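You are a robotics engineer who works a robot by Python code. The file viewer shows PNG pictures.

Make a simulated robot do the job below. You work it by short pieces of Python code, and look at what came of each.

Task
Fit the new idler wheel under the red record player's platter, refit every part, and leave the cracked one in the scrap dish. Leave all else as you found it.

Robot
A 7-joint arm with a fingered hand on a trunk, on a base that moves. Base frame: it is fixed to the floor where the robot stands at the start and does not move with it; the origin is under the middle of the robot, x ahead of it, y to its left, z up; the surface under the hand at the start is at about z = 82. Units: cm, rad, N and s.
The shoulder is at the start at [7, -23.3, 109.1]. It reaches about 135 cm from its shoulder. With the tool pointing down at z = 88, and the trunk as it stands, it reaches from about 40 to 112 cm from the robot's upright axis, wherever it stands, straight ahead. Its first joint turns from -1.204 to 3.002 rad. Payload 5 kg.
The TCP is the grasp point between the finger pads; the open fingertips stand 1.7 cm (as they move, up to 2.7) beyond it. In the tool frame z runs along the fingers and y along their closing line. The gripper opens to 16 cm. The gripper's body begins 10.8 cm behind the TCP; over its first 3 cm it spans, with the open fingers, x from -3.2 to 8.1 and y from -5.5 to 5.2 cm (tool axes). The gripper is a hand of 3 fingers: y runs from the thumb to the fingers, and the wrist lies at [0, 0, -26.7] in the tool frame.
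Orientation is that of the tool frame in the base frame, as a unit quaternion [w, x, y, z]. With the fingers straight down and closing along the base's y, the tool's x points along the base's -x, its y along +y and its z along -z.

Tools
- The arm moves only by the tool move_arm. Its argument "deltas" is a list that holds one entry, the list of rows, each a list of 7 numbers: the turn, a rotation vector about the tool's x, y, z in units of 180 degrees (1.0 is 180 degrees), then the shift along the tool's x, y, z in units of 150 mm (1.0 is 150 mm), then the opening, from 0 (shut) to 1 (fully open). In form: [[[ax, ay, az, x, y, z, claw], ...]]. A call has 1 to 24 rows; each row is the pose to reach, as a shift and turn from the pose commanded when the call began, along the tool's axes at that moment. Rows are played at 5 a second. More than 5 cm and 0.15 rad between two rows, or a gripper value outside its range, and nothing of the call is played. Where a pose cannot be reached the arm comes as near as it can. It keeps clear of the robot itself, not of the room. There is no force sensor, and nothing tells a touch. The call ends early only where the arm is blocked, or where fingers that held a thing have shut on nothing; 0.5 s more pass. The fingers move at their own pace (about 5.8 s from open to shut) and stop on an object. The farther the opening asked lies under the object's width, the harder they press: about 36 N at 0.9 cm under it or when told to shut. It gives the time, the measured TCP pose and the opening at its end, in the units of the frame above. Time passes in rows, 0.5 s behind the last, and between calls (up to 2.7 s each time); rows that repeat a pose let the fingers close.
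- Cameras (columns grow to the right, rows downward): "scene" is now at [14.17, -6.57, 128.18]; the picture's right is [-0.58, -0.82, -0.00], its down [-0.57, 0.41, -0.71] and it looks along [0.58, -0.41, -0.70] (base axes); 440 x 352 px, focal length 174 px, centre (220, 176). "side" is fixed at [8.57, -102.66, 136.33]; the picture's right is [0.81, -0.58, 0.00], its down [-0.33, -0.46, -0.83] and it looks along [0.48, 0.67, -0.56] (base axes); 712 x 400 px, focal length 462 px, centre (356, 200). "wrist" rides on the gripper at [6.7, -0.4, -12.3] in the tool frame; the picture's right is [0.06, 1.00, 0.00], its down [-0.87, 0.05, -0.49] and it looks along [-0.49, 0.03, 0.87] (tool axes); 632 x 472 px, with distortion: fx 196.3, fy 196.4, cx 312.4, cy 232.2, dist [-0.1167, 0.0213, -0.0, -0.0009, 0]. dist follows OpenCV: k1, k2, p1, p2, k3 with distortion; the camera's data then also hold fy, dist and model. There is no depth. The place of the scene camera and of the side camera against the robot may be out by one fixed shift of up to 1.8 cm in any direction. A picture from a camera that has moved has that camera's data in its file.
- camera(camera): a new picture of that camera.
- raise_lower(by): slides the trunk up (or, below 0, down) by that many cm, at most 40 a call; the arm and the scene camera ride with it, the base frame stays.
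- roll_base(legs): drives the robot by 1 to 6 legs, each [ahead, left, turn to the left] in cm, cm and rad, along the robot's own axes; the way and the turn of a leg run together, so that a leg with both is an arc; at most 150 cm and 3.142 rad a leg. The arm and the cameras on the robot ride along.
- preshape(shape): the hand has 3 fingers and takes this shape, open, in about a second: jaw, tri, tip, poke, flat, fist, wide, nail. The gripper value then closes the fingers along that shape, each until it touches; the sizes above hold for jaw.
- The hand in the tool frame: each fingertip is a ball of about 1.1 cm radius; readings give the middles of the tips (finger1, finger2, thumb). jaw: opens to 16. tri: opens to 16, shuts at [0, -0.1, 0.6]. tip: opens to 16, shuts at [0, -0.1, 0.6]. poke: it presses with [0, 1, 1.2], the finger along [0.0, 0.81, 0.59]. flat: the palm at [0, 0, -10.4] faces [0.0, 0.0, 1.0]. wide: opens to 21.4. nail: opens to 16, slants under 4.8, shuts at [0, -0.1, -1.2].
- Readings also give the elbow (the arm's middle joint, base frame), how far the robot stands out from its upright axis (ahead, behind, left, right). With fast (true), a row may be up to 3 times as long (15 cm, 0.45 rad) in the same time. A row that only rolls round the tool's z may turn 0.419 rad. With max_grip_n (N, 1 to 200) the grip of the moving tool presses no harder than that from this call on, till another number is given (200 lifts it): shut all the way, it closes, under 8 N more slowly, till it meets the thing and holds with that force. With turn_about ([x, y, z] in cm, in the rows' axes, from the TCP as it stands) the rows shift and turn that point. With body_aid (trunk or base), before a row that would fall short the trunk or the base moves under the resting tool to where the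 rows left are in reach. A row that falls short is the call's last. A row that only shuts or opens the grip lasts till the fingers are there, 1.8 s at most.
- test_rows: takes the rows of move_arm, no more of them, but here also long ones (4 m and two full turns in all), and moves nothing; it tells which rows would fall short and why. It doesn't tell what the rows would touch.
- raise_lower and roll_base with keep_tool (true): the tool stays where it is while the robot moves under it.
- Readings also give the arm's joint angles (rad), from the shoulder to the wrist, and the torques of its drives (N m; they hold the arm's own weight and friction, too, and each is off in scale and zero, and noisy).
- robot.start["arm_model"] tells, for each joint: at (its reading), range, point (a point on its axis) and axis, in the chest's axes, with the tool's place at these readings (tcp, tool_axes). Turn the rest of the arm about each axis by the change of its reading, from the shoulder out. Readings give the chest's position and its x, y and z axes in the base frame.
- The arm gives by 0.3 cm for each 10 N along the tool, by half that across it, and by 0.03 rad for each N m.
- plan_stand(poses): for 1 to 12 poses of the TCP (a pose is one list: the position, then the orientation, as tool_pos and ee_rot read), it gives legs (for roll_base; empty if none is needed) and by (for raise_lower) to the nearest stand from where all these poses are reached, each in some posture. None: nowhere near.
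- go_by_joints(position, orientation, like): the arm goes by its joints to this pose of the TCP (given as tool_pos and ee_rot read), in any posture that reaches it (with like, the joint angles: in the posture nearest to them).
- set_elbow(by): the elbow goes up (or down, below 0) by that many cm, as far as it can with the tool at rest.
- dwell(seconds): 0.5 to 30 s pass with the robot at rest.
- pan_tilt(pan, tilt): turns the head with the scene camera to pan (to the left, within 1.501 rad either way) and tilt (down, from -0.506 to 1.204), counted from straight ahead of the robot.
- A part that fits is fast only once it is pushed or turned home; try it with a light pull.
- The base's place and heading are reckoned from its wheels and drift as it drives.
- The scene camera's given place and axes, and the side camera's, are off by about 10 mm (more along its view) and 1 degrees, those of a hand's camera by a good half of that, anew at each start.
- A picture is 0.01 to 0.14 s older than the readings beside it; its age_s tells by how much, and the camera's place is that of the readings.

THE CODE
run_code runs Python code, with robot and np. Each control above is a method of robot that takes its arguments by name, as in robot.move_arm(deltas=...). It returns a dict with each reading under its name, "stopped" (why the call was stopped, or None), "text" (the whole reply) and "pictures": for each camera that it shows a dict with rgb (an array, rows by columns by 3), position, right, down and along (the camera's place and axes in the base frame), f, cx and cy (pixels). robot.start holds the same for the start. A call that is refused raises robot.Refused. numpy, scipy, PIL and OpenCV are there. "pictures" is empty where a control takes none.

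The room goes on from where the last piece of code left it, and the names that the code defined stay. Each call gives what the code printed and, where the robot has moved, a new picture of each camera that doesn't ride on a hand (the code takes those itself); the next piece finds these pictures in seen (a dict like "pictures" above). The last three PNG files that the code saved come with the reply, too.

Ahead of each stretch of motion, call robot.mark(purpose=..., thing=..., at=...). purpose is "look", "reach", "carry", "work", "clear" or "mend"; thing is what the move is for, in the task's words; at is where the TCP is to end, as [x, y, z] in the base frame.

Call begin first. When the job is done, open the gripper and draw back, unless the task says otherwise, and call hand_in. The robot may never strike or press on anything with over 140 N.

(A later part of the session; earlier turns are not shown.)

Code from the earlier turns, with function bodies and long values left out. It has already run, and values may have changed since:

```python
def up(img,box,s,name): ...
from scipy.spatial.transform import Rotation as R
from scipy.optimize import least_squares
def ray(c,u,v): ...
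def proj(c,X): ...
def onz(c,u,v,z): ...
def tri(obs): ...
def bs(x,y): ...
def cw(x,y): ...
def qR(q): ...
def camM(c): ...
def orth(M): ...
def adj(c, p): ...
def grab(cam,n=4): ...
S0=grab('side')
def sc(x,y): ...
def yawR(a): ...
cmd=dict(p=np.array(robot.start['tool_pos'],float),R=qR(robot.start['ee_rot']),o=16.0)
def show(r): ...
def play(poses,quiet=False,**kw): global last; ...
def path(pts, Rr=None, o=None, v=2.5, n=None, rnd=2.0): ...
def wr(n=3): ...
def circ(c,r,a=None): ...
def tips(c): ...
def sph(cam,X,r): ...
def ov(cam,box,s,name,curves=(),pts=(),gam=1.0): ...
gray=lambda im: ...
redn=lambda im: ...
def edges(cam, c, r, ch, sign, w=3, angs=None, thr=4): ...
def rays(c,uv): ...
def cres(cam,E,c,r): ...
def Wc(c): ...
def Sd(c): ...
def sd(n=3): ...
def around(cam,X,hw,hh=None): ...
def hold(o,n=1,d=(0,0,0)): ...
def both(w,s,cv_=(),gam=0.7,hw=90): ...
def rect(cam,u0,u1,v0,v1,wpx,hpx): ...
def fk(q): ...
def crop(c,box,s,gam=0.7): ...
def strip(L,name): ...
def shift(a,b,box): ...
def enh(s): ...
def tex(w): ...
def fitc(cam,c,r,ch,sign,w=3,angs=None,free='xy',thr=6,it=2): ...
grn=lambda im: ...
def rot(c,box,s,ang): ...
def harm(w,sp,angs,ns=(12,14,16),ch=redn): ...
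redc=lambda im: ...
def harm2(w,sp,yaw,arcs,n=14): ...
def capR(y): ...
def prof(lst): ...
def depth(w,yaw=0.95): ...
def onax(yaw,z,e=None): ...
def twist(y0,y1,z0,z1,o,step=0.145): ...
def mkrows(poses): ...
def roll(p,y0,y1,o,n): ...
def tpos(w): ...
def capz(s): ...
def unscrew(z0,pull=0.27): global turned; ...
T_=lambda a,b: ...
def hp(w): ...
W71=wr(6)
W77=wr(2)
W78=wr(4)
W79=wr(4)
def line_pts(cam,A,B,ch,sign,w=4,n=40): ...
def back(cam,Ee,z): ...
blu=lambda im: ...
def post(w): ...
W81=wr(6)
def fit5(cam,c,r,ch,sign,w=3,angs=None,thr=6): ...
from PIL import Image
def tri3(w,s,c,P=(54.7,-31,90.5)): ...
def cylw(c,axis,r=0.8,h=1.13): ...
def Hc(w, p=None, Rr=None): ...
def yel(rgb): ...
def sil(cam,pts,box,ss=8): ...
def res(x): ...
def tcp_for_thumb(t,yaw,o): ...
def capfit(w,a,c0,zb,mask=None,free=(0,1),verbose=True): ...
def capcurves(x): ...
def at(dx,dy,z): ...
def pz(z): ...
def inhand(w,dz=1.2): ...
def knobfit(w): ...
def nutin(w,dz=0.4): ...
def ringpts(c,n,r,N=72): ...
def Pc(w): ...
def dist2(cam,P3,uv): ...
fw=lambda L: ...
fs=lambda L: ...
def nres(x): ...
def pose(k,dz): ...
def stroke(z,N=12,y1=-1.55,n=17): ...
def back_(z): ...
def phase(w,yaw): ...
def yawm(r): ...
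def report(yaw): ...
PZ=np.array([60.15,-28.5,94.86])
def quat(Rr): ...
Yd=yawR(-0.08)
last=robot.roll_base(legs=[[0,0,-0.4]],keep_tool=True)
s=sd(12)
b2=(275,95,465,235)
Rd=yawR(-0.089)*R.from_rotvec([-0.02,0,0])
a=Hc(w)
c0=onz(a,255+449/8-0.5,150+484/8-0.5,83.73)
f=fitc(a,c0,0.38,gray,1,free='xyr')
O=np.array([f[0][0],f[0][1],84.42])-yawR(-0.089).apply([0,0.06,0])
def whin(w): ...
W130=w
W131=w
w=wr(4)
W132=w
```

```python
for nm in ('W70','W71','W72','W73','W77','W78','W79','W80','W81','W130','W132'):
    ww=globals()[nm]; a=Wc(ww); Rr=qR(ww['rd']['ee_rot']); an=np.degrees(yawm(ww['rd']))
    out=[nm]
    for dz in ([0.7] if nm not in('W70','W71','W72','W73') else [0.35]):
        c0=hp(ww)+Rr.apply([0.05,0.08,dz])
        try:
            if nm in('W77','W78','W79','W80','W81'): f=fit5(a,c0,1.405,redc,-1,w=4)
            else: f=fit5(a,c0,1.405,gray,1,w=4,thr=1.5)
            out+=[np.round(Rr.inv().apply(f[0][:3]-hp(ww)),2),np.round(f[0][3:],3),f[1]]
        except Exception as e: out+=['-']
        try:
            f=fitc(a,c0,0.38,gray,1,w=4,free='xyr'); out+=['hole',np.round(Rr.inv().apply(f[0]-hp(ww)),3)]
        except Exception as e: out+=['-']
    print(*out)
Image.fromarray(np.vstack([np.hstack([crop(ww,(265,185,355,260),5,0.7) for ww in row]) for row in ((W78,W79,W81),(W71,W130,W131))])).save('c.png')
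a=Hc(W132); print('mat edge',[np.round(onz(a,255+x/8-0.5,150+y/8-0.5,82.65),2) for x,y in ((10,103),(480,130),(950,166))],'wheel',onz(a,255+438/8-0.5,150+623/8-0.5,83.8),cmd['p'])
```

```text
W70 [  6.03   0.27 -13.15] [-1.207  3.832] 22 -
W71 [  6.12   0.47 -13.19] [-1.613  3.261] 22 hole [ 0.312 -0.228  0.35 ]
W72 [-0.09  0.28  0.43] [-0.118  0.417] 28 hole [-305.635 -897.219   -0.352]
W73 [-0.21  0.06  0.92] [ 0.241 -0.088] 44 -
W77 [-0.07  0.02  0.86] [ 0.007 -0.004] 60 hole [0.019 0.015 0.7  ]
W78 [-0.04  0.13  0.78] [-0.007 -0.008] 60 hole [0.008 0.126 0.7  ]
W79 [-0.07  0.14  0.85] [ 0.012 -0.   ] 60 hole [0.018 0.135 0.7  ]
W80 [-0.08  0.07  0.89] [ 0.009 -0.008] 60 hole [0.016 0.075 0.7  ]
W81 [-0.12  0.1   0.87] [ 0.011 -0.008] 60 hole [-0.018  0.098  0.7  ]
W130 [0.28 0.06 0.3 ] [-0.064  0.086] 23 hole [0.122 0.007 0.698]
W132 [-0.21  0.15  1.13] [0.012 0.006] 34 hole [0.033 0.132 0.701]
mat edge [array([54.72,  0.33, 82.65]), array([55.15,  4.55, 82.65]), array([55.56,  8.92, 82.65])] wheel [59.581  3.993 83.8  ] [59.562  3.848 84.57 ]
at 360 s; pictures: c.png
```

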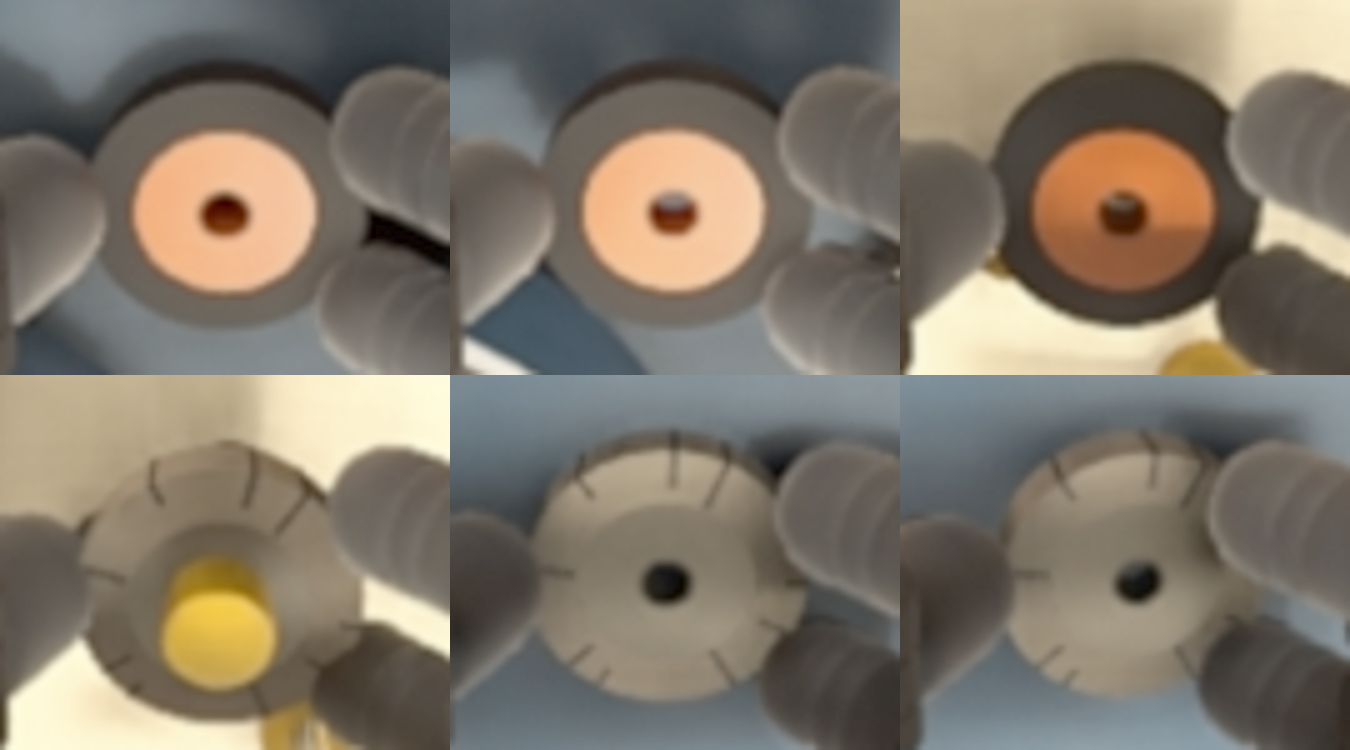

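```python
print([np.round(hp(ww)[2],2) for ww in (W77,W78,W130,W131,W132)])
Rd=yawR(-0.089); O=np.array([59.57,3.88,84.54])
play([(O,Rd,4.6),(O,Rd,0)],max_grip_n=9)
gap=lambda r:(r['fingertips'][0][1]+r['fingertips'][1][1])/2-r['fingertips'][2][1]
w=wr(3); W133=w; v0=whin(w); print('gap',gap(last),hp(w))
if gap(last)<5.5:
    robot.mark(purpose='carry',thing='cracked idler wheel',at=[49.6,-74.8,84.7])
    play([(O+[0,0,z],Rd,0) for z in (0.15,0.6,1.3)])
    w=wr(3); W134=w; whin(w); print('gap',gap(last))
strip([crop(ww,(270,180,350,260),8,0.8) for ww in (W133,w)],'c.png')
```

```text
[np.float64(84.58), np.float64(84.55), np.float64(84.58), np.float64(85.79), np.float64(84.65)]
{'stopped': None, 'time': 361.7, 'tool_pos': [59.61, 3.81, 84.53], 'ee_rot': [0.001, 0.045, 0.999, 0.002], 'opening': 3.36, 'fingertips': [[1.5, 2.61, 0.63], [-1.47, 2.65, 0.65], [-0.03, -2.91, 0.51]], 'joint angles': [2.131, -0.117, -1.864, 1.874, -1.054, 0.419, 1.705], 'joint torques': [44.76, 10.42, 16.08, -8.58, 0.52, -0.13, 0.15], 'chest position': [0.45, -0.07, 109.06]}
hole [0.026 0.047 0.7  ] (np.float64(0.37312671126277347), 60, 0.017971312016431505)
gap 5.54 [59.524  3.861 84.614]
at 362 s; pictures: scene, side, c.png
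```

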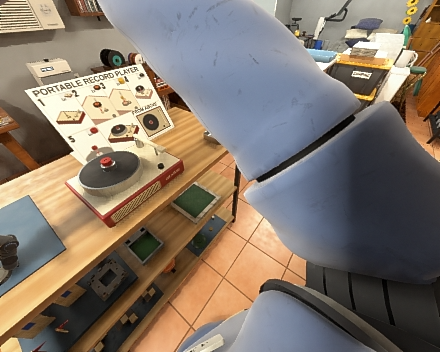

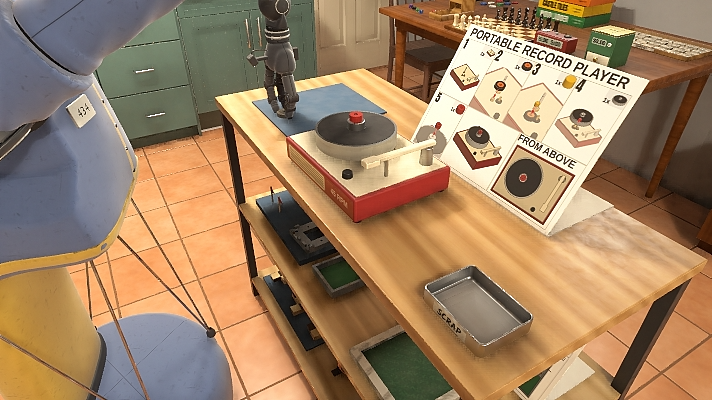

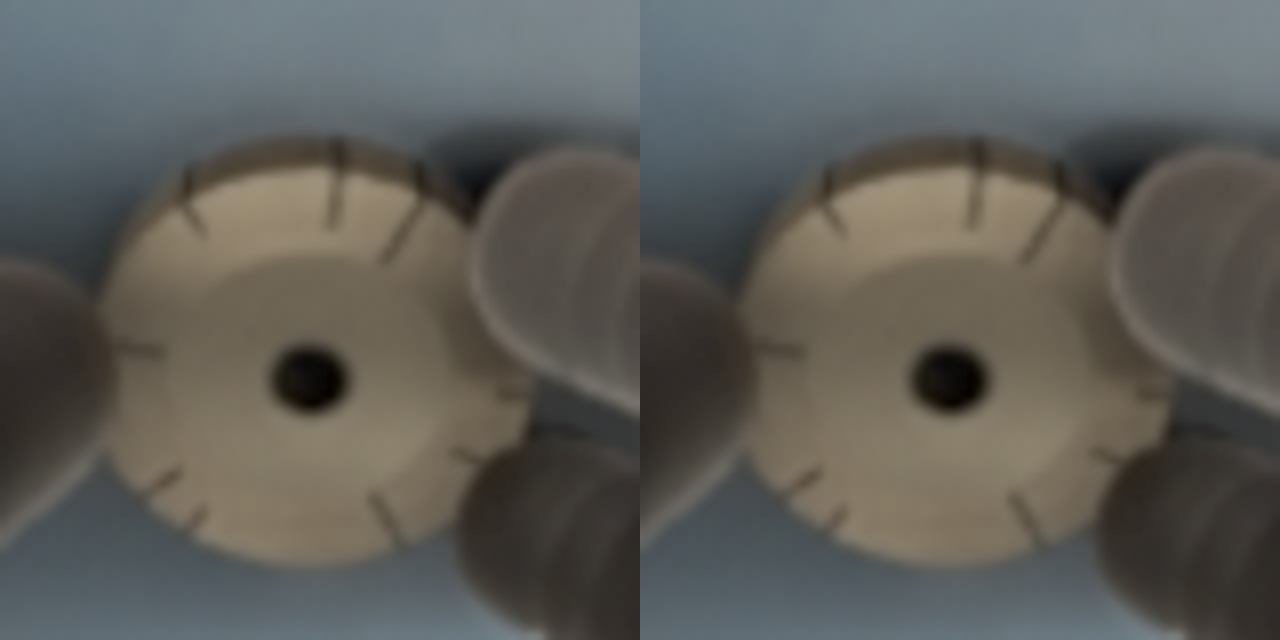

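```python
robot.mark(purpose='carry',thing='cracked idler wheel',at=[49.6,-74.8,84.7])
play([(O+[0,0,z],Rd,0) for z in (-0.06,0.1,0.5,1.1)])
w=wr(3); W134=w; whin(w); print('gap',gap(last))
strip([crop(ww,(270,180,350,260),8,0.8) for ww in (W133,w)],'c.png')
```

```text
{'stopped': None, 'time': 363.0, 'tool_pos': [59.49, 3.98, 85.56], 'ee_rot': [0.001, 0.045, 0.999, 0.002], 'opening': 3.36, 'fingertips': [[1.5, 2.61, 0.63], [-1.47, 2.65, 0.65], [-0.03, -2.91, 0.51]], 'joint angles': [2.142, -0.113, -1.852, 1.874, -1.061, 0.431, 1.703], 'joint torques': [44.22, 11.6, 17.3, -8.08, 0.14, 0.04, 0.13], 'chest position': [0.45, -0.08, 109.05]}
hole [0.043 0.063 0.7  ] (np.float64(0.38085740080104014), 60, 0.09283082028900998)
gap 5.54
at 363 s; pictures: scene, side, c.png
```

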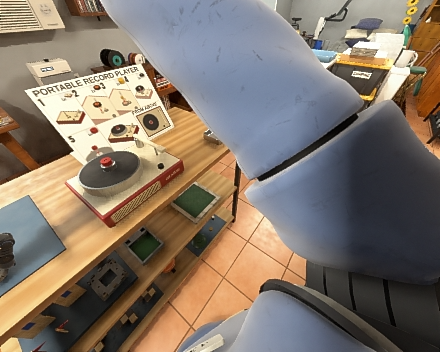

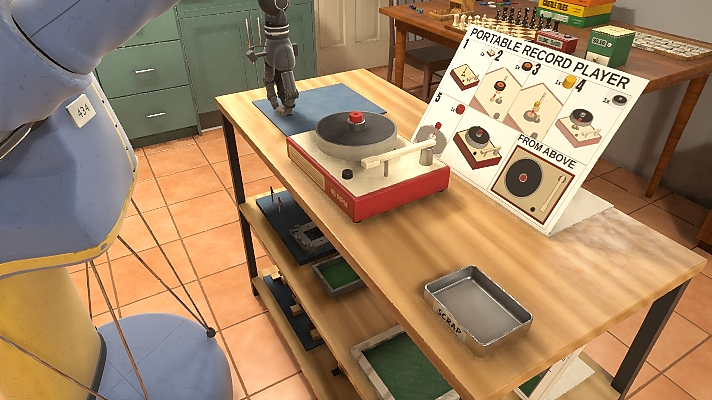

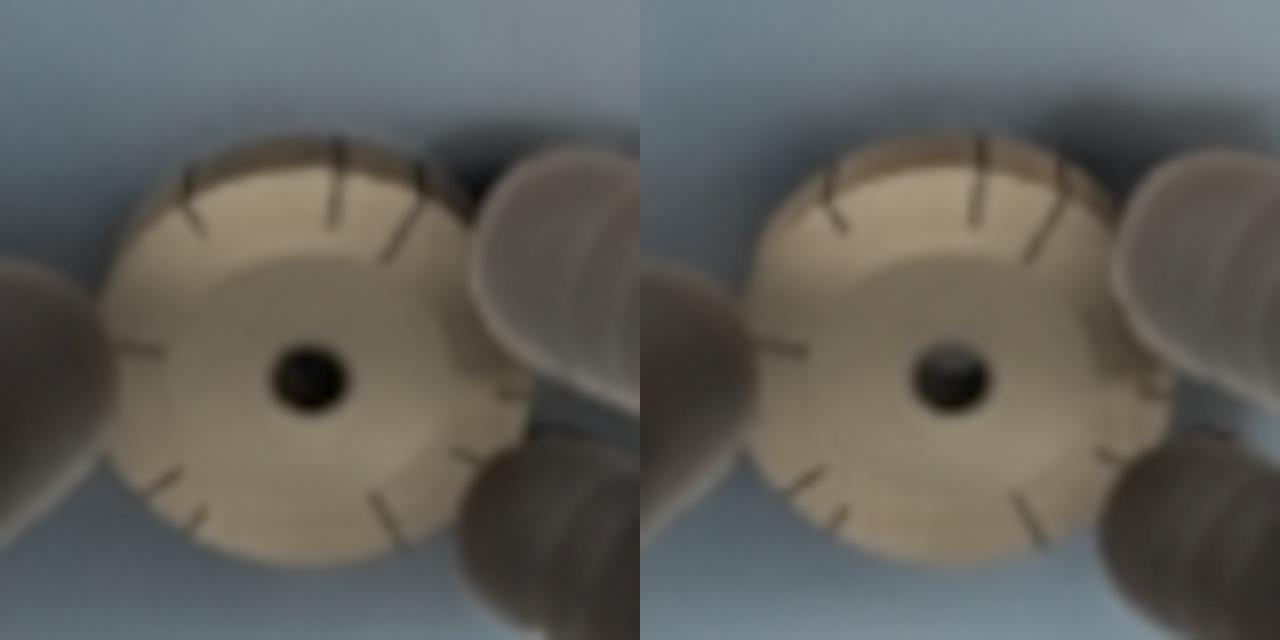

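```python
D0=np.array([49.6,-74.8,88.3])
ps=path([(58.5,1,89),(53.8,-15,96.2),(52.5,-47,96.2),(49.9,-70,90.5),D0],Rd,0,n=44,rnd=7)
r=robot.test_rows(deltas=[mkrows(ps[3::4]+[((49.6,-74.8,84.6),Rd,0)])]); print(r['text'][:200])
if 'every row' in r['text']:
    play(ps[:22])
    w=wr(1); v=whin(w)
    if not last['stopped'] and v[0]<0.12:
        play(ps[22:])
        w=wr(5); s=sd(4); W135,S135=w,s; whin(w)
        Image.fromarray(crop(w,(190,110,430,310),5,0.8)).save('c.png')
```

```text
every row is in reach
fingertips at the last pose, as now bent (base frame): [[48.3, -72.1, 83.9], [51.3, -72.3, 83.9], [49.3, -77.7, 84.0]]
{'stopped': 'stopped in row 5: the held thing left the tool; the commanded pose is now the measured one', 'time': 364.1, 'tool_pos': [58.46, 1.03, 88.44], 'ee_rot': [0.003, 0.044, 0.999, 0.005], 'opening': 1.89, 'fingertips': [[1.54, 1.93, 0.57], [-1.52, 1.98, 0.62], [-0.07, -2.07, 0.48]], 'joint angles': [2.169, -0.047, -1.831, 1.92, -1.08, 0.456, 1.688], 'joint torques': [43.68, 11.33, 15.9, -8.85, 0.21, -0.18, 0.22], 'chest position': [0.41, -0.13, 109.06]}
STOPPED time: 364.1
tool_pos: [58.46, 1.03, 88.44]
ee_rot: [0.003, 0.044, 0.999, 0.005]
opening: 1.89
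shape: jaw
fingertips: [[1.54, 1.93, 0.57], [-1.52, 1.98, 0.62], [-0.07, -2.07, 0.48]]
joint angles: [2.169, -0.047, -1.831, 1.92, -1.08, 0.456, 1.688]
joint torques: [43.68, 11.33, 15.9, -8.85, 0.21, -0.18, 0.22]
elbow: [42.65, -36.86, 139.71]
joints allow a turn about the tool's z of: [1.396, -4.014]
trunk travel left (down, up): [-48.1, 45.9]
robot x, y, heading: [0.07, -0.09, -0.405]
stands out: [63.4, 28.0, 31.6, 30.7]
chest position: [0.41, -0.13, 109.06]
chest axes: [[0.9183, -0.3959, -0.004], [0.3959, 0.9183, 0.0013], [0.0031, -0.0027, 1.0]]
head pan, tilt: [-0.616, 0.771]
stopped in row 5: the held thing left the tool; the commanded pose is now the measured one
Traceback (most recent call last):
  File "code23", line 13, in fitc
    s=least_squares(lambda x:cres(cam,Ee,*un(x)),x0,loss='cauchy',f_scale=0.3); c,r=un(s.x)
  File "code23", line 13, in <lambda>
    s=least_squares(lambda x:cres(cam,Ee,*un(x)),x0,loss='cauchy',f_scale=0.3); c,r=un(s.x)
                             ~~~~^^^^^^^^^^^^^^^
  File "code6", line 26, in cres
    d=rays(cam,E); X=cam['position']+d*((c[2]-cam['position'][2])/d[:,2])[:,None]
  File "code6", line 22, in rays
    p=cv2.undistortPointsIter(uv[:,None,:].copy(),K,np.array(c['dist'],float),None,None,(3,100,1e-10))[:,0]
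      ~~~~~~~~~~~~~~~~~~~~~~~^^^^^^^^^^^^^^^^^^^^^^^^^^^^^^^^^^^^^^^^^^^^^^^^^^^^^^^^^^^^^^^^^^^^^^^^^
cv2.error: OpenCV(4.12.0) /io/opencv/modules/calib3d/src/undistort.dispatch.cpp:347: error: (-215:Assertion failed) CV_IS_MAT(_src) && CV_IS_MAT(_dst) && (_src->rows == 1 || _src->cols == 1) && (_dst->rows == 1 || _dst->cols == 1) && _src->cols + _src->rows - 1 == _dst->rows + _dst->cols - 1 && (CV_MAT_TYPE(_src->type) == CV_32FC2 || CV_MAT_TYPE(_src->type) == CV_64FC2) && (CV_MAT_TYPE(_dst->type) == CV_32FC2 || CV_MAT_TYPE(_dst->type) == CV_64FC2) in function 'cvUndistortPointsInternal'
at 364 s; pictures: scene, side
```

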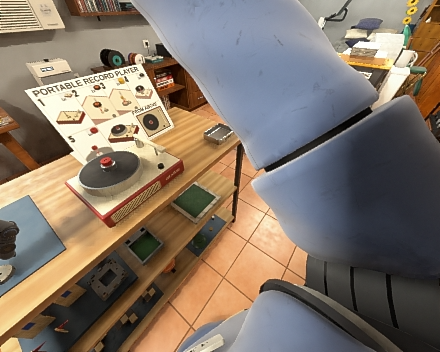

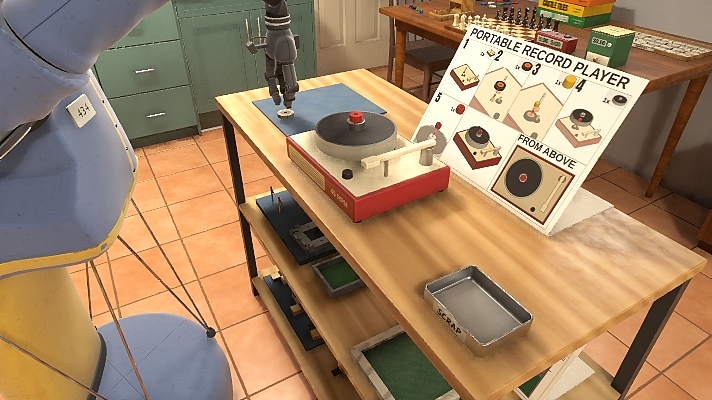

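```python
w=wr(5); W136=w
cmd['p']=(np.array(last['tool_pos'])+hp(w))/2; cmd['R']=qR(last['ee_rot']); cmd['o']=0
print(cmd['p'],hp(w))
Image.fromarray(crop(w,(170,110,410,290),5,0.8)).save('c.png')
```

```text
[58.543  1.013 88.436] [58.626  0.996 88.432]
at 365 s; pictures: c.png
```

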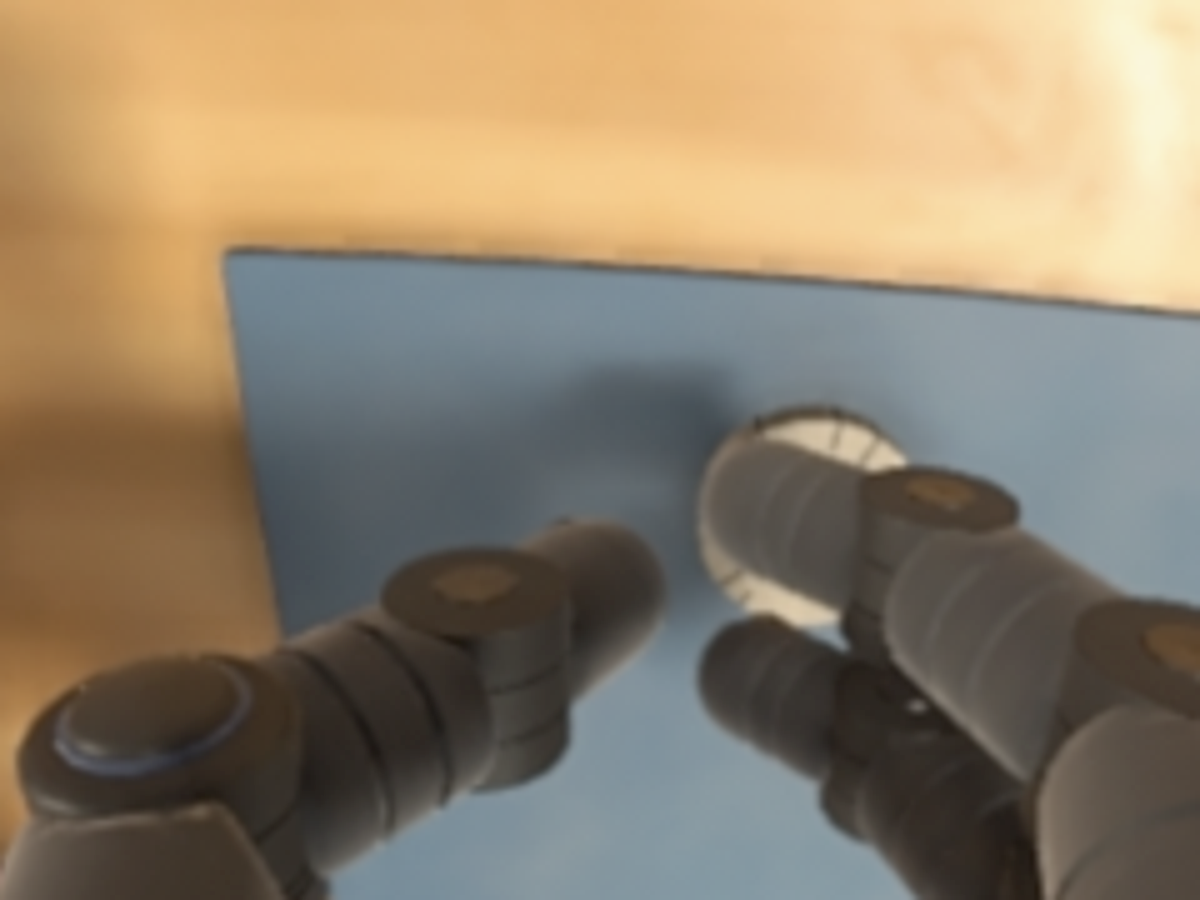

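```python
a=Hc(W136); g=lambda x,y,z:onz(a,170+x/5-0.5,110+y/5-0.5,z)
pts=np.array([g(x,y,83.78)[:2] for x,y in ((770,428),(820,417),(860,426),(900,455),(705,565),(730,598),(800,627),(830,625))])
r=least_squares(lambda x:np.linalg.norm(pts-x[:2],axis=1)-2.12,[59.4,3.6]); wc=r.x; print(wc,r.fun)
K=g(226,254,82.65); e1=g(1100,313,82.65)-K; e2=g(281,630,82.65)-K; e1/=np.linalg.norm(e1); e2/=np.linalg.norm(e2); print(K,e1,e2)
bis=np.arctan2(*(e1+e2)[[1,0]]); yk=bis-np.radians(75)+np.pi/2; print(np.degrees(bis),yk)
Ck=K+0.6*(e1+e2)
y0=0.45; R0=yawR(y0); Rk=yawR(yk)
O=np.array([wc[0],wc[1],84.56])-R0.apply([0,0.05,0])
robot.mark(purpose='mend',thing='cracked idler wheel',at=[float(v) for v in O])
play(path([O+[0,0,3.0],O+[0,0,1.5]],R0,5.0,n=9,rnd=1.5))
w=wr(3); a2=Hc(w); f=fitc(a2,[wc[0],wc[1],83.78],0.38,gray,1,w=5,free='xyr'); print(f,hp(w),cmd['p'])
Image.fromarray(crop(w,(170,90,410,290),5,0.8)).save('c.png')
```

```text
[59.316  3.179] [0.061 0.112 0.102 0.088 0.069 0.065 0.121 0.135]
[53.899 -7.52  82.65 ] [0.098 0.995 0.   ] [ 0.995 -0.105  0.   ]
39.18374927036174 0.9456848258428874
{'stopped': None, 'time': 366.8, 'tool_pos': [59.32, 3.14, 85.98], 'ee_rot': [-0.003, -0.221, 0.975, -0.001], 'opening': 5.01, 'fingertips': [[1.45, 3.51, 0.61], [-1.55, 3.44, 0.76], [-0.05, -3.7, 0.52]], 'joint angles': [2.189, -0.117, -1.895, 1.883, -1.002, 0.466, 1.178], 'joint torques': [43.2, 13.85, 15.15, -8.03, 0.43, -0.19, 0.2], 'chest position': [0.45, -0.06, 109.08]}
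(array([59.508,  3.258, 83.78 ]), np.float64(0.3729219853279545), 60, 0.061109725926972044) [59.362  3.314 85.948] [59.337  3.134 86.06 ]
at 367 s; pictures: scene, side, c.png
```

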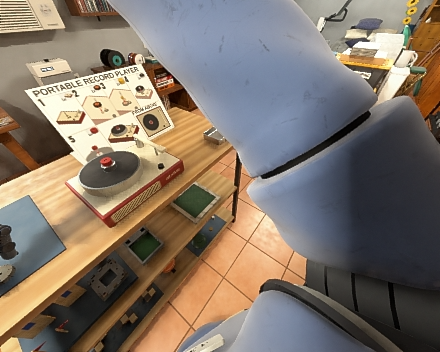

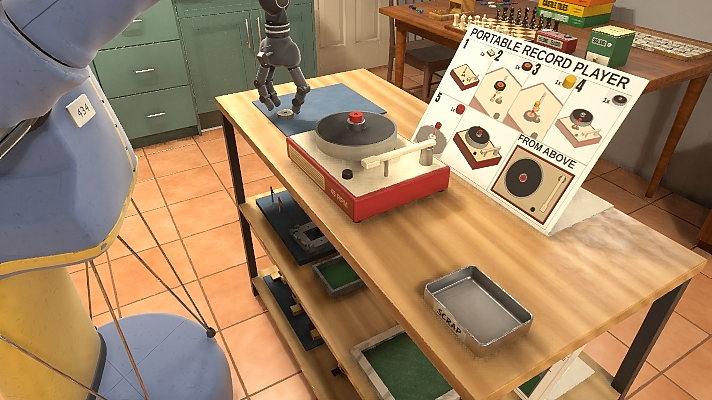

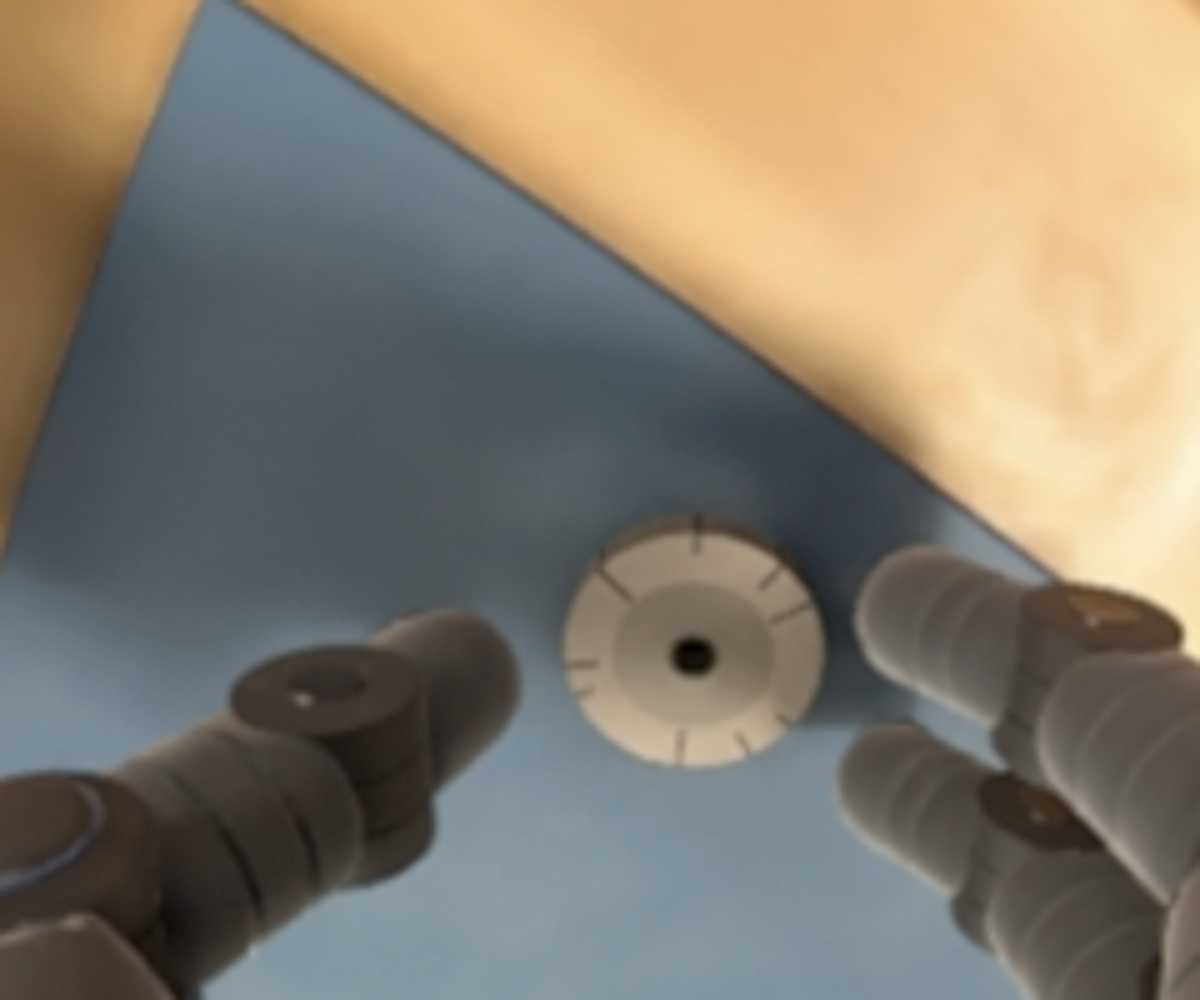

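```python
cmd['p']=cmd['p']+[0,0.05,-0.09]
O=np.array([59.47,3.29,84.6])-R0.apply([0,0.05,0])
Ok=np.array([Ck[0],Ck[1],84.62])-Rk.apply([0,0.05,0])+0.15*(e1+e2); print(Ok)
robot.mark(purpose='mend',thing='cracked idler wheel',at=[float(v) for v in Ok])
play([(O+[0,0,0.8],R0,4.7),(O+[0,0,0.25],R0,4.6),(O,R0,4.6),(O,R0,0)],max_grip_n=6,quiet=True); print(gap(last))
play(path([Ok],Rk,0,n=9))
w=wr(5); s=sd(6); W137=w
try: whin(w)
except Exception: pass
print(hp(w),cmd['p'])
Image.fromarray(crop(w,(250,160,370,280),8,0.8)).save('c.png')
Image.fromarray(crop(s,(255,105,325,150),14,0.8)).save('b.png')
```

```text
[54.767 -6.861 84.62 ]
5.3950000000000005
{'stopped': None, 'time': 371.2, 'tool_pos': [54.69, -6.95, 84.83], 'ee_rot': [0.0, -0.643, 0.766, 0.002], 'opening': 2.99, 'fingertips': [[1.5, 2.42, 0.66], [-1.55, 2.37, 0.62], [0.0, -2.69, 0.54]], 'joint angles': [2.283, 0.026, -2.035, 2.091, -0.846, 0.417, 0.246], 'joint torques': [39.47, 9.12, 10.37, -5.38, -0.11, 0.39, 0.21], 'chest position': [0.39, -0.11, 109.05]}
hole [ 0.189 -0.027  0.699] (np.float64(0.36043865062187846), 60, 0.07469350008306128)
[54.54  -6.878 84.889] [54.767 -6.861 84.62 ]
at 371 s; pictures: scene, side, c.png, b.png
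```

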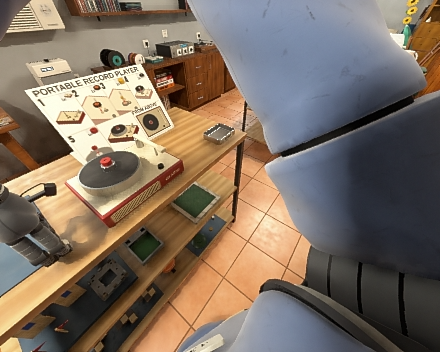

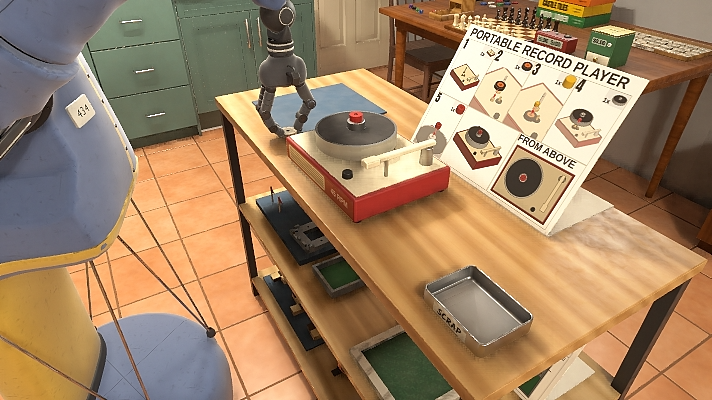

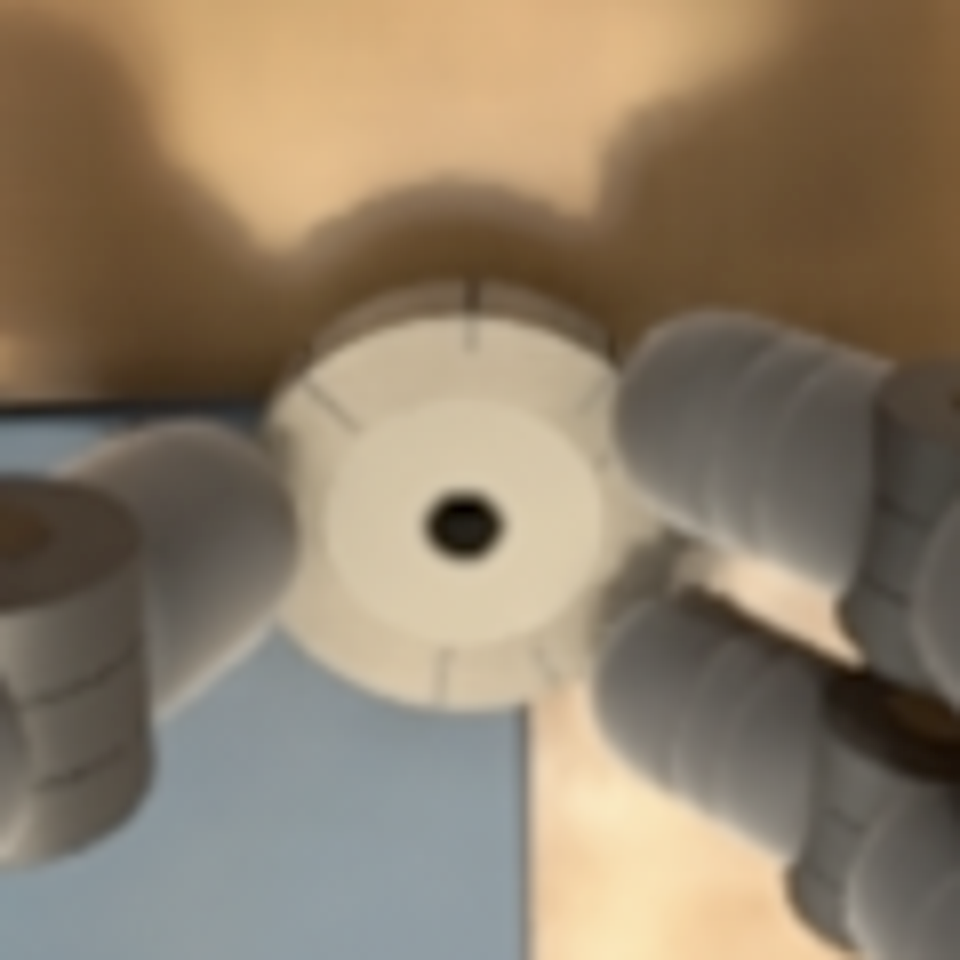

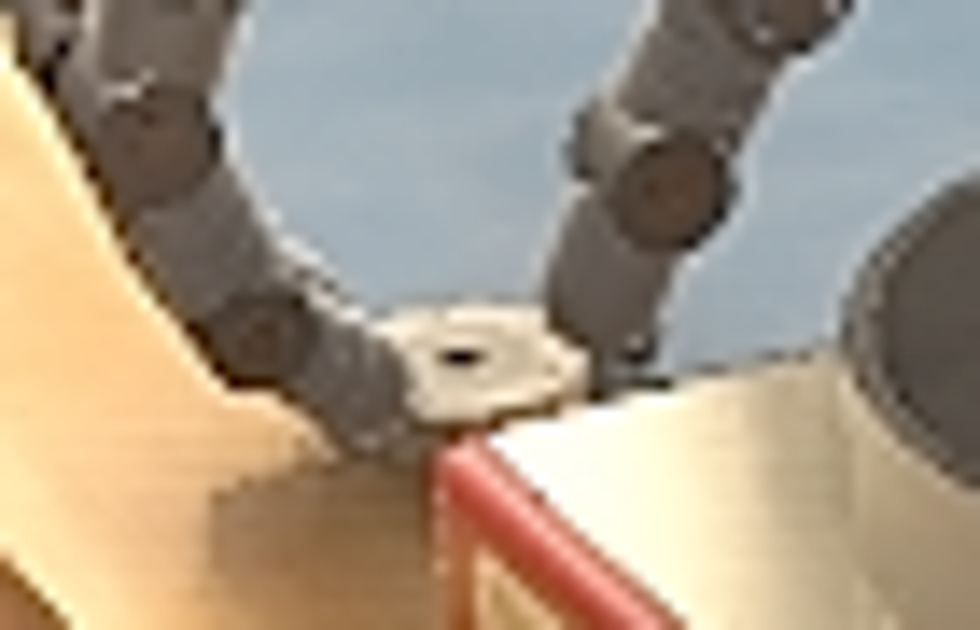

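```python
R0=R.from_rotvec([0,0,-0.45])*R0; print(yawR(0).as_matrix().round(3))
Rk=yawR(yk)
Pn=np.array([54.66,-6.9,84.85])
a=Hc(W137,Pn); g=lambda x,y,z:onz(a,250+x/8-0.5,160+y/8-0.5,z)
hc=fitc(a,g(464,526,83.78),0.38,gray,1,w=3,free='xyr')[0]; print('wheel',hc)
A=[g(526,y,82.65) for y in (720,940)]; B=[g(x,y,82.65) for x,y in ((20,420),(230,410))]
print([ (hc-p)@e2 for p in A],[(hc-p)@e1 for p in B])
for o in (3.4,4.4):
    tp=hc+Rk.apply([[1.5,o/2+0.9,0],[-1.5,o/2+0.9,0],[0,-o/2-1.3,0]]); print(o,np.round((tp-A[0])@e2,2),np.round((tp-B[1])@e1,2))
```

```text
[[-1.  0.  0.]
 [ 0.  1.  0.]
 [ 0.  0. -1.]]
wheel [54.683 -6.894 83.78 ]
[np.float64(0.6360789381580744), np.float64(0.6439823838253527)] [np.float64(0.7278896163245064), np.float64(0.7957997962839078)]
3.4 [-2.37 -0.87  3.24] [ 0.81  3.4  -0.71]
4.4 [-2.8  -1.31  3.67] [ 1.06  3.65 -0.96]
at 371 s; pictures: none, as the robot has not moved
```

```python
p1=cmd['p']-0.13*e1+[0,0,0.12]
O2=np.array([54.683,-6.894,84.24])-0.13*e1+[0.05,0.02,0]-Rk.apply([0,0.05,0])
robot.mark(purpose='mend',thing='cracked idler wheel',at=[float(v) for v in O2])
play([(p1,cmd['R'],0),(p1,cmd['R'],4.7)],quiet=True)
play(path([O2+[0,0,0.45]],Rk,4.7,n=4)+[(O2+[0,0,0.2],Rk,4.7),(O2,Rk,4.7)])
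w=wr(5); s=sd(6); W138=w; v=whin(w); print(hp(w),cmd['p'])
Image.fromarray(crop(w,(250,160,370,280),8,0.8)).save('c.png')
Image.fromarray(crop(s,(255,105,325,150),14,0.8)).save('b.png')
```

```text
{'stopped': None, 'time': 374.0, 'tool_pos': [54.54, -7.04, 84.44], 'ee_rot': [0.001, -0.457, 0.889, 0.001], 'opening': 4.7, 'fingertips': [[1.43, 3.29, 0.63], [-1.49, 3.42, 0.72], [-0.03, -3.52, 0.41]], 'joint angles': [2.239, 0.04, -2.004, 2.089, -0.901, 0.394, 0.681], 'joint torques': [44.27, 8.78, 13.71, -7.4, 0.19, -0.2, 0.04], 'chest position': [0.44, -0.2, 109.02]}
hole [ 0.049 -0.034  0.7  ] (np.float64(0.3777812178756074), 60, 0.019803529561116147)
[54.738 -6.963 84.459] [54.761 -7.033 84.24 ]
at 374 s; pictures: scene, side, c.png, b.png
```

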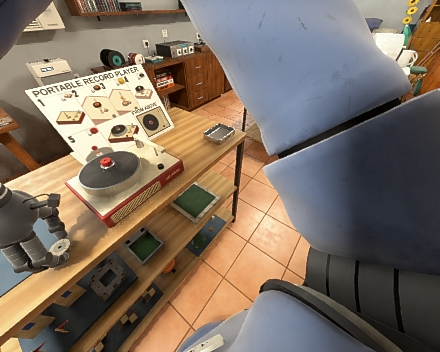

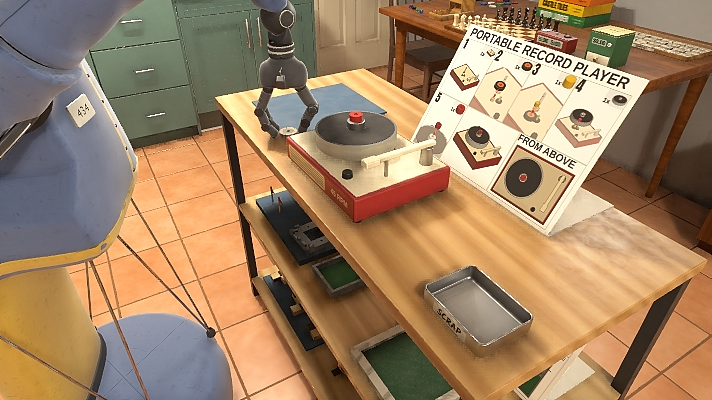

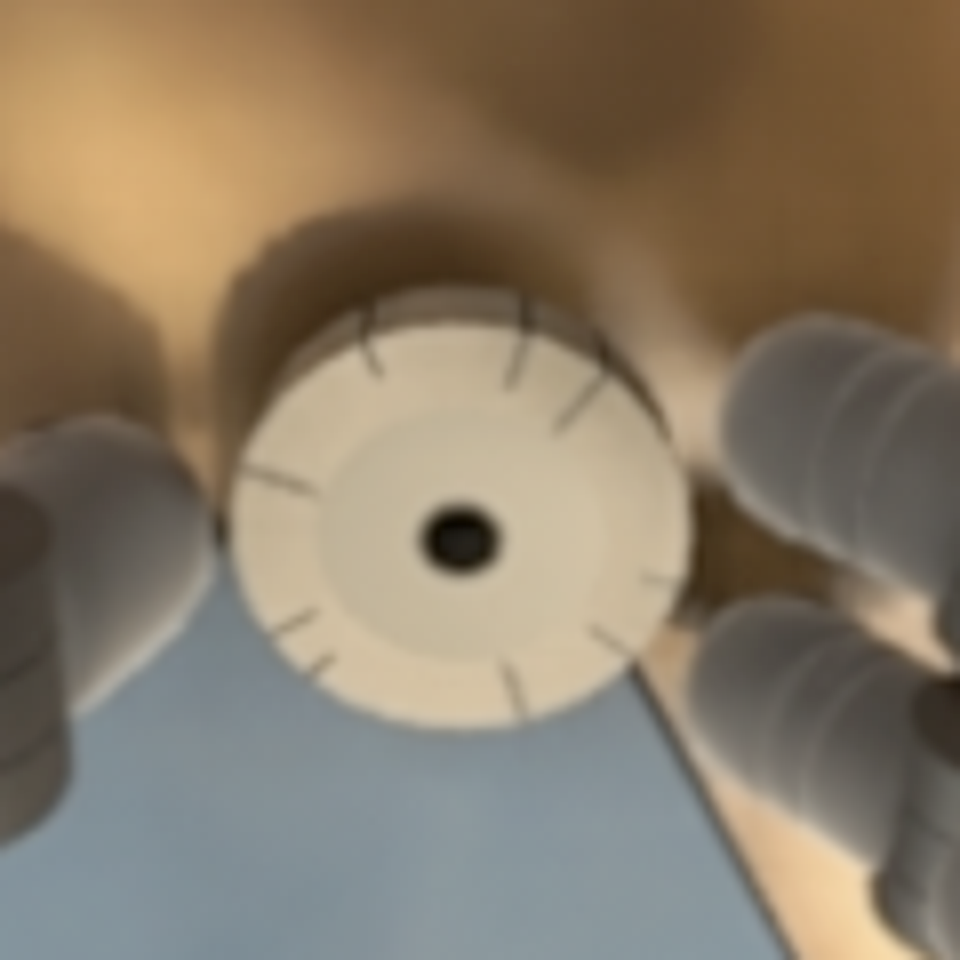

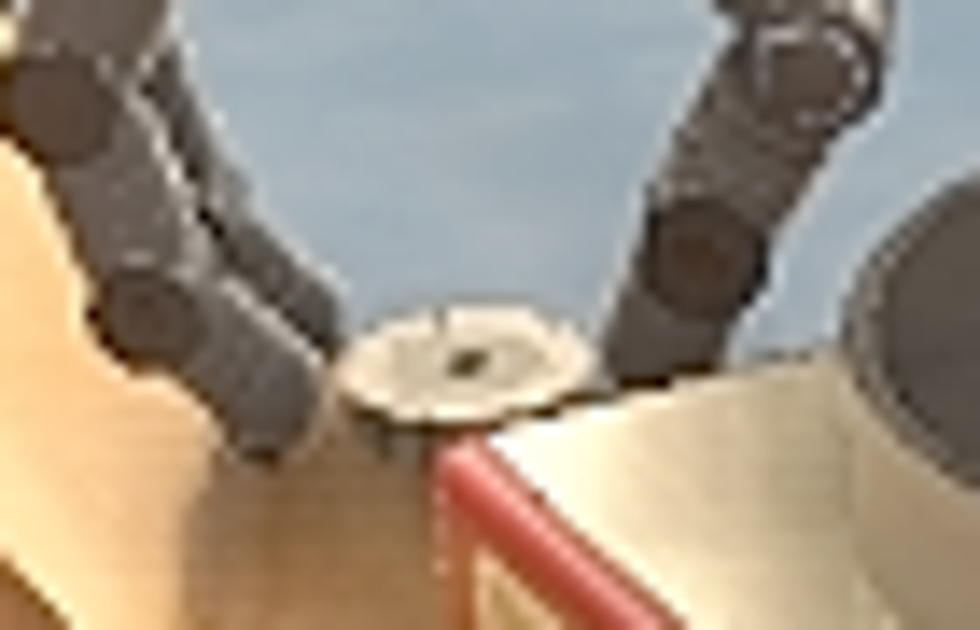

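```python
def wdepth(ww,r=None,dz=0.7):
    a=Wc(ww); Rr=qR(ww['rd']['ee_rot']); an=np.degrees(yawm(ww['rd']))
    h=fitc(a,hp(ww)+Rr.apply([0.05,0.05,dz]),0.38,gray,1,w=5,free='xyr')[0]
    angs=an+(np.r_[np.arange(-100,100,4)] if ww['rd']['opening']>4.2 else np.r_[np.arange(-60,25,3),np.arange(150,215,3)])
    f=fitc(a,h,2.15,gray,-1,w=3,angs=angs,free='xyr',thr=3)
    rel=Rr.inv().apply(f[0]-hp(ww)); return f[1],rel,f[2:]
for nm in ('W129','W132','W133','W134','W137','W138'):
    ww=globals()[nm]
    r_,rel,q=wdepth(ww,dz=0.7 if nm!='W129' else 3.8); print(nm,round(r_,3),rel,q,'TCP',round(hp(ww)[2],2),ww['rd']['tool_pos'][2])
```

```text
W129 2.171 [0.174 0.222 3.804] (49, 0.08726042711671012) TCP 87.57 87.64
W132 2.165 [0.025 0.141 0.702] (50, 0.09579972132398756) TCP 84.65 84.48
W133 2.163 [0.023 0.053 0.7  ] (51, 0.09561032450546414) TCP 84.61 84.53
W134 2.155 [0.042 0.063 0.7  ] (43, 0.098583635241504) TCP 85.57 85.56
W137 2.127 [ 0.186 -0.015  0.699] (50, 0.09681486015193043) TCP 84.89 84.83
W138 2.21 [ 0.053 -0.036  0.7  ] (50, 0.08626735870751961) TCP 84.46 84.44
at 374 s; pictures: none, as the robot has not moved
```

```python
O3=O2+Rk.apply([0.03,-0.08,0.07])
play([(O3,Rk,4.7),(O3,Rk,0)],max_grip_n=7)
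w=wr(5); W139=w; whin(w); print(gap(last),wdepth(w))
if gap(last)<5.66:
    robot.mark(purpose='carry',thing='cracked idler wheel',at=[49.6,-74.8,84.7])
    play([(O3+[0,0,z],Rk,0) for z in (0.1,0.5,1.1)])
    w=wr(5); W140=w; whin(w); print(gap(last),wdepth(w))
strip([crop(ww,(270,180,350,260),8,0.8) for ww in (W139,w)],'c.png')
```

```text
{'stopped': None, 'time': 375.2, 'tool_pos': [54.7, -7.19, 84.23], 'ee_rot': [0.001, -0.457, 0.889, 0.001], 'opening': 3.38, 'fingertips': [[1.52, 2.7, 0.62], [-1.43, 2.74, 0.62], [-0.02, -2.99, 0.51]], 'joint angles': [2.239, 0.042, -2.005, 2.087, -0.901, 0.394, 0.677], 'joint torques': [42.32, 8.64, 12.99, -7.02, 0.28, -0.11, 0.26], 'chest position': [0.43, -0.2, 109.02]}
hole [0.034 0.059 0.7  ] (np.float64(0.3791443272249296), 60, 0.049882323177032596)
5.710000000000001 (np.float64(2.214477377918732), array([0.028, 0.063, 0.7  ]), (51, 0.023339624366836294))
at 375 s; pictures: scene, side, c.png
```

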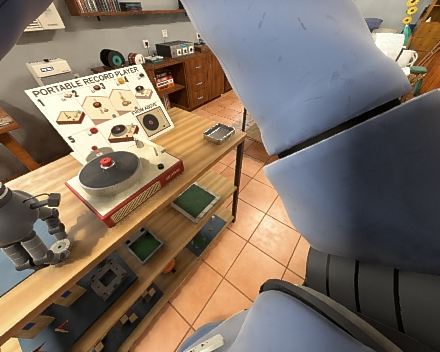

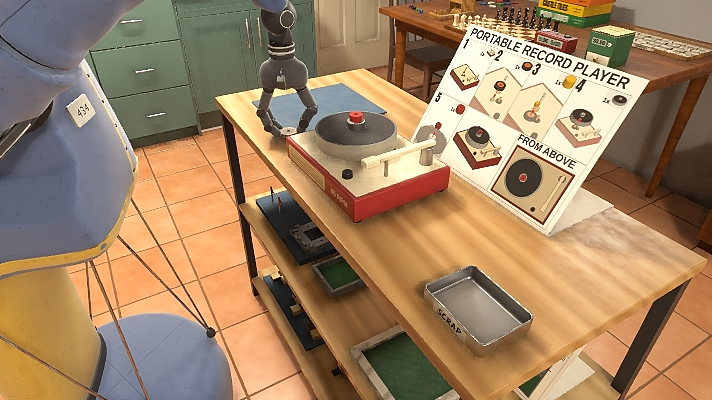

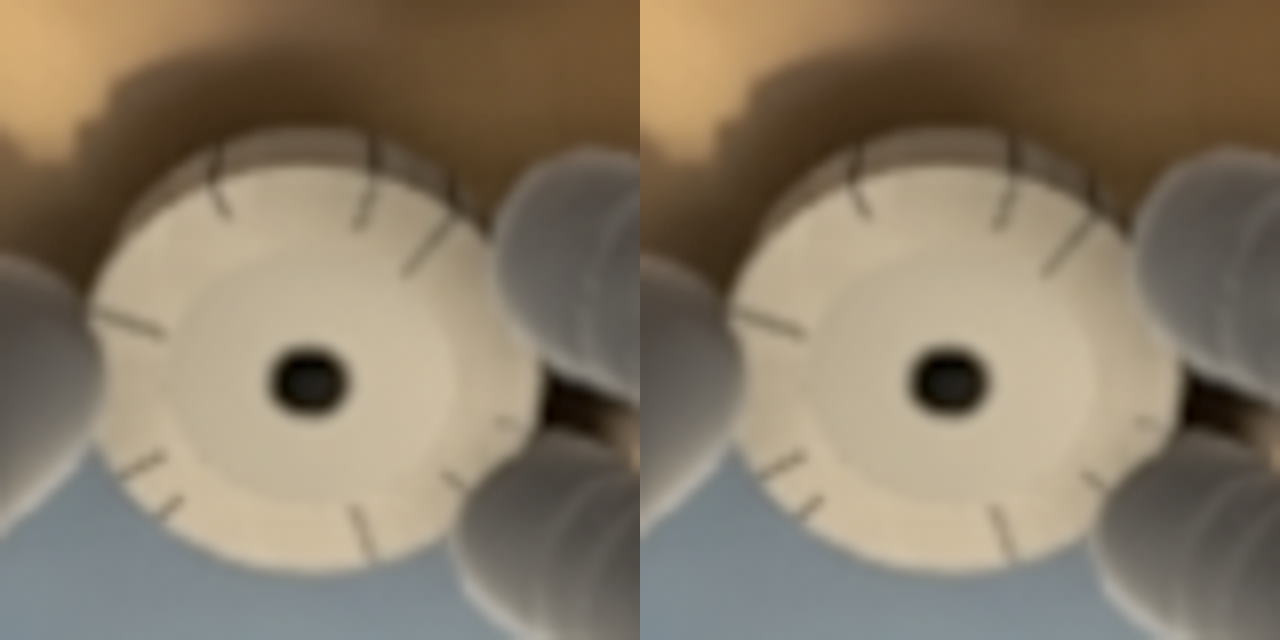

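```python
robot.mark(purpose='carry',thing='cracked idler wheel',at=[49.6,-74.8,84.7])
play([(O3+[0,0,z],Rk,0) for z in (0.06,0.15,0.5,1.1)])
w=wr(4); W140=w; v=whin(w); print(gap(last),wdepth(w))
D0=np.array([49.6,-74.8,88.3]); Rd=yawR(-0.089)
if gap(last)>5.5 and not last['stopped']:
    ps=path([(54.5,-8,93.5),(53.5,-18,96.4),(52.5,-47,96.4),(49.9,-70,90.5),D0],Rd,0,n=44,rnd=6)
    play(ps[:4]); w=wr(4); W141=w; whin(w); print(gap(last),wdepth(w))
strip([crop(ww,(270,180,350,260),8,0.8) for ww in (W140,w)],'c.png')
```

```text
{'stopped': None, 'time': 376.4, 'tool_pos': [54.77, -7.04, 85.4], 'ee_rot': [0.001, -0.457, 0.889, 0.002], 'opening': 3.33, 'fingertips': [[1.47, 2.76, 0.68], [-1.53, 2.7, 0.69], [0.01, -2.89, 0.5]], 'joint angles': [2.251, 0.049, -1.993, 2.089, -0.908, 0.412, 0.675], 'joint torques': [42.68, 7.99, 13.75, -6.17, 0.28, -0.05, 0.08], 'chest position': [0.42, -0.2, 109.02]}
hole [0.037 0.088 0.7  ] (np.float64(0.38303334092825875), 60, 0.021304612300017088)
5.62 (np.float64(2.2103076476907764), array([0.031, 0.084, 0.7  ]), (51, 0.09280932395476119))
{'stopped': None, 'time': 377.6, 'tool_pos': [54.72, -7.5, 89.29], 'ee_rot': [0.0, -0.432, 0.902, -0.001], 'opening': 3.33, 'fingertips': [[1.47, 2.76, 0.68], [-1.53, 2.7, 0.69], [0.01, -2.89, 0.5]], 'joint angles': [2.302, 0.073, -1.965, 2.084, -0.925, 0.478, 0.721], 'joint torques': [42.12, 9.4, 14.03, -8.85, 0.15, -0.23, 0.14], 'chest position': [0.36, -0.35, 108.95]}
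hole [0.01 0.07 0.7 ] (np.float64(0.387788887543806), 48, 0.053887238447003244)
5.62 (np.float64(2.20777174188939), array([0.004, 0.062, 0.7  ]), (51, 0.11046288438685899))
at 378 s; pictures: scene, side, c.png
```

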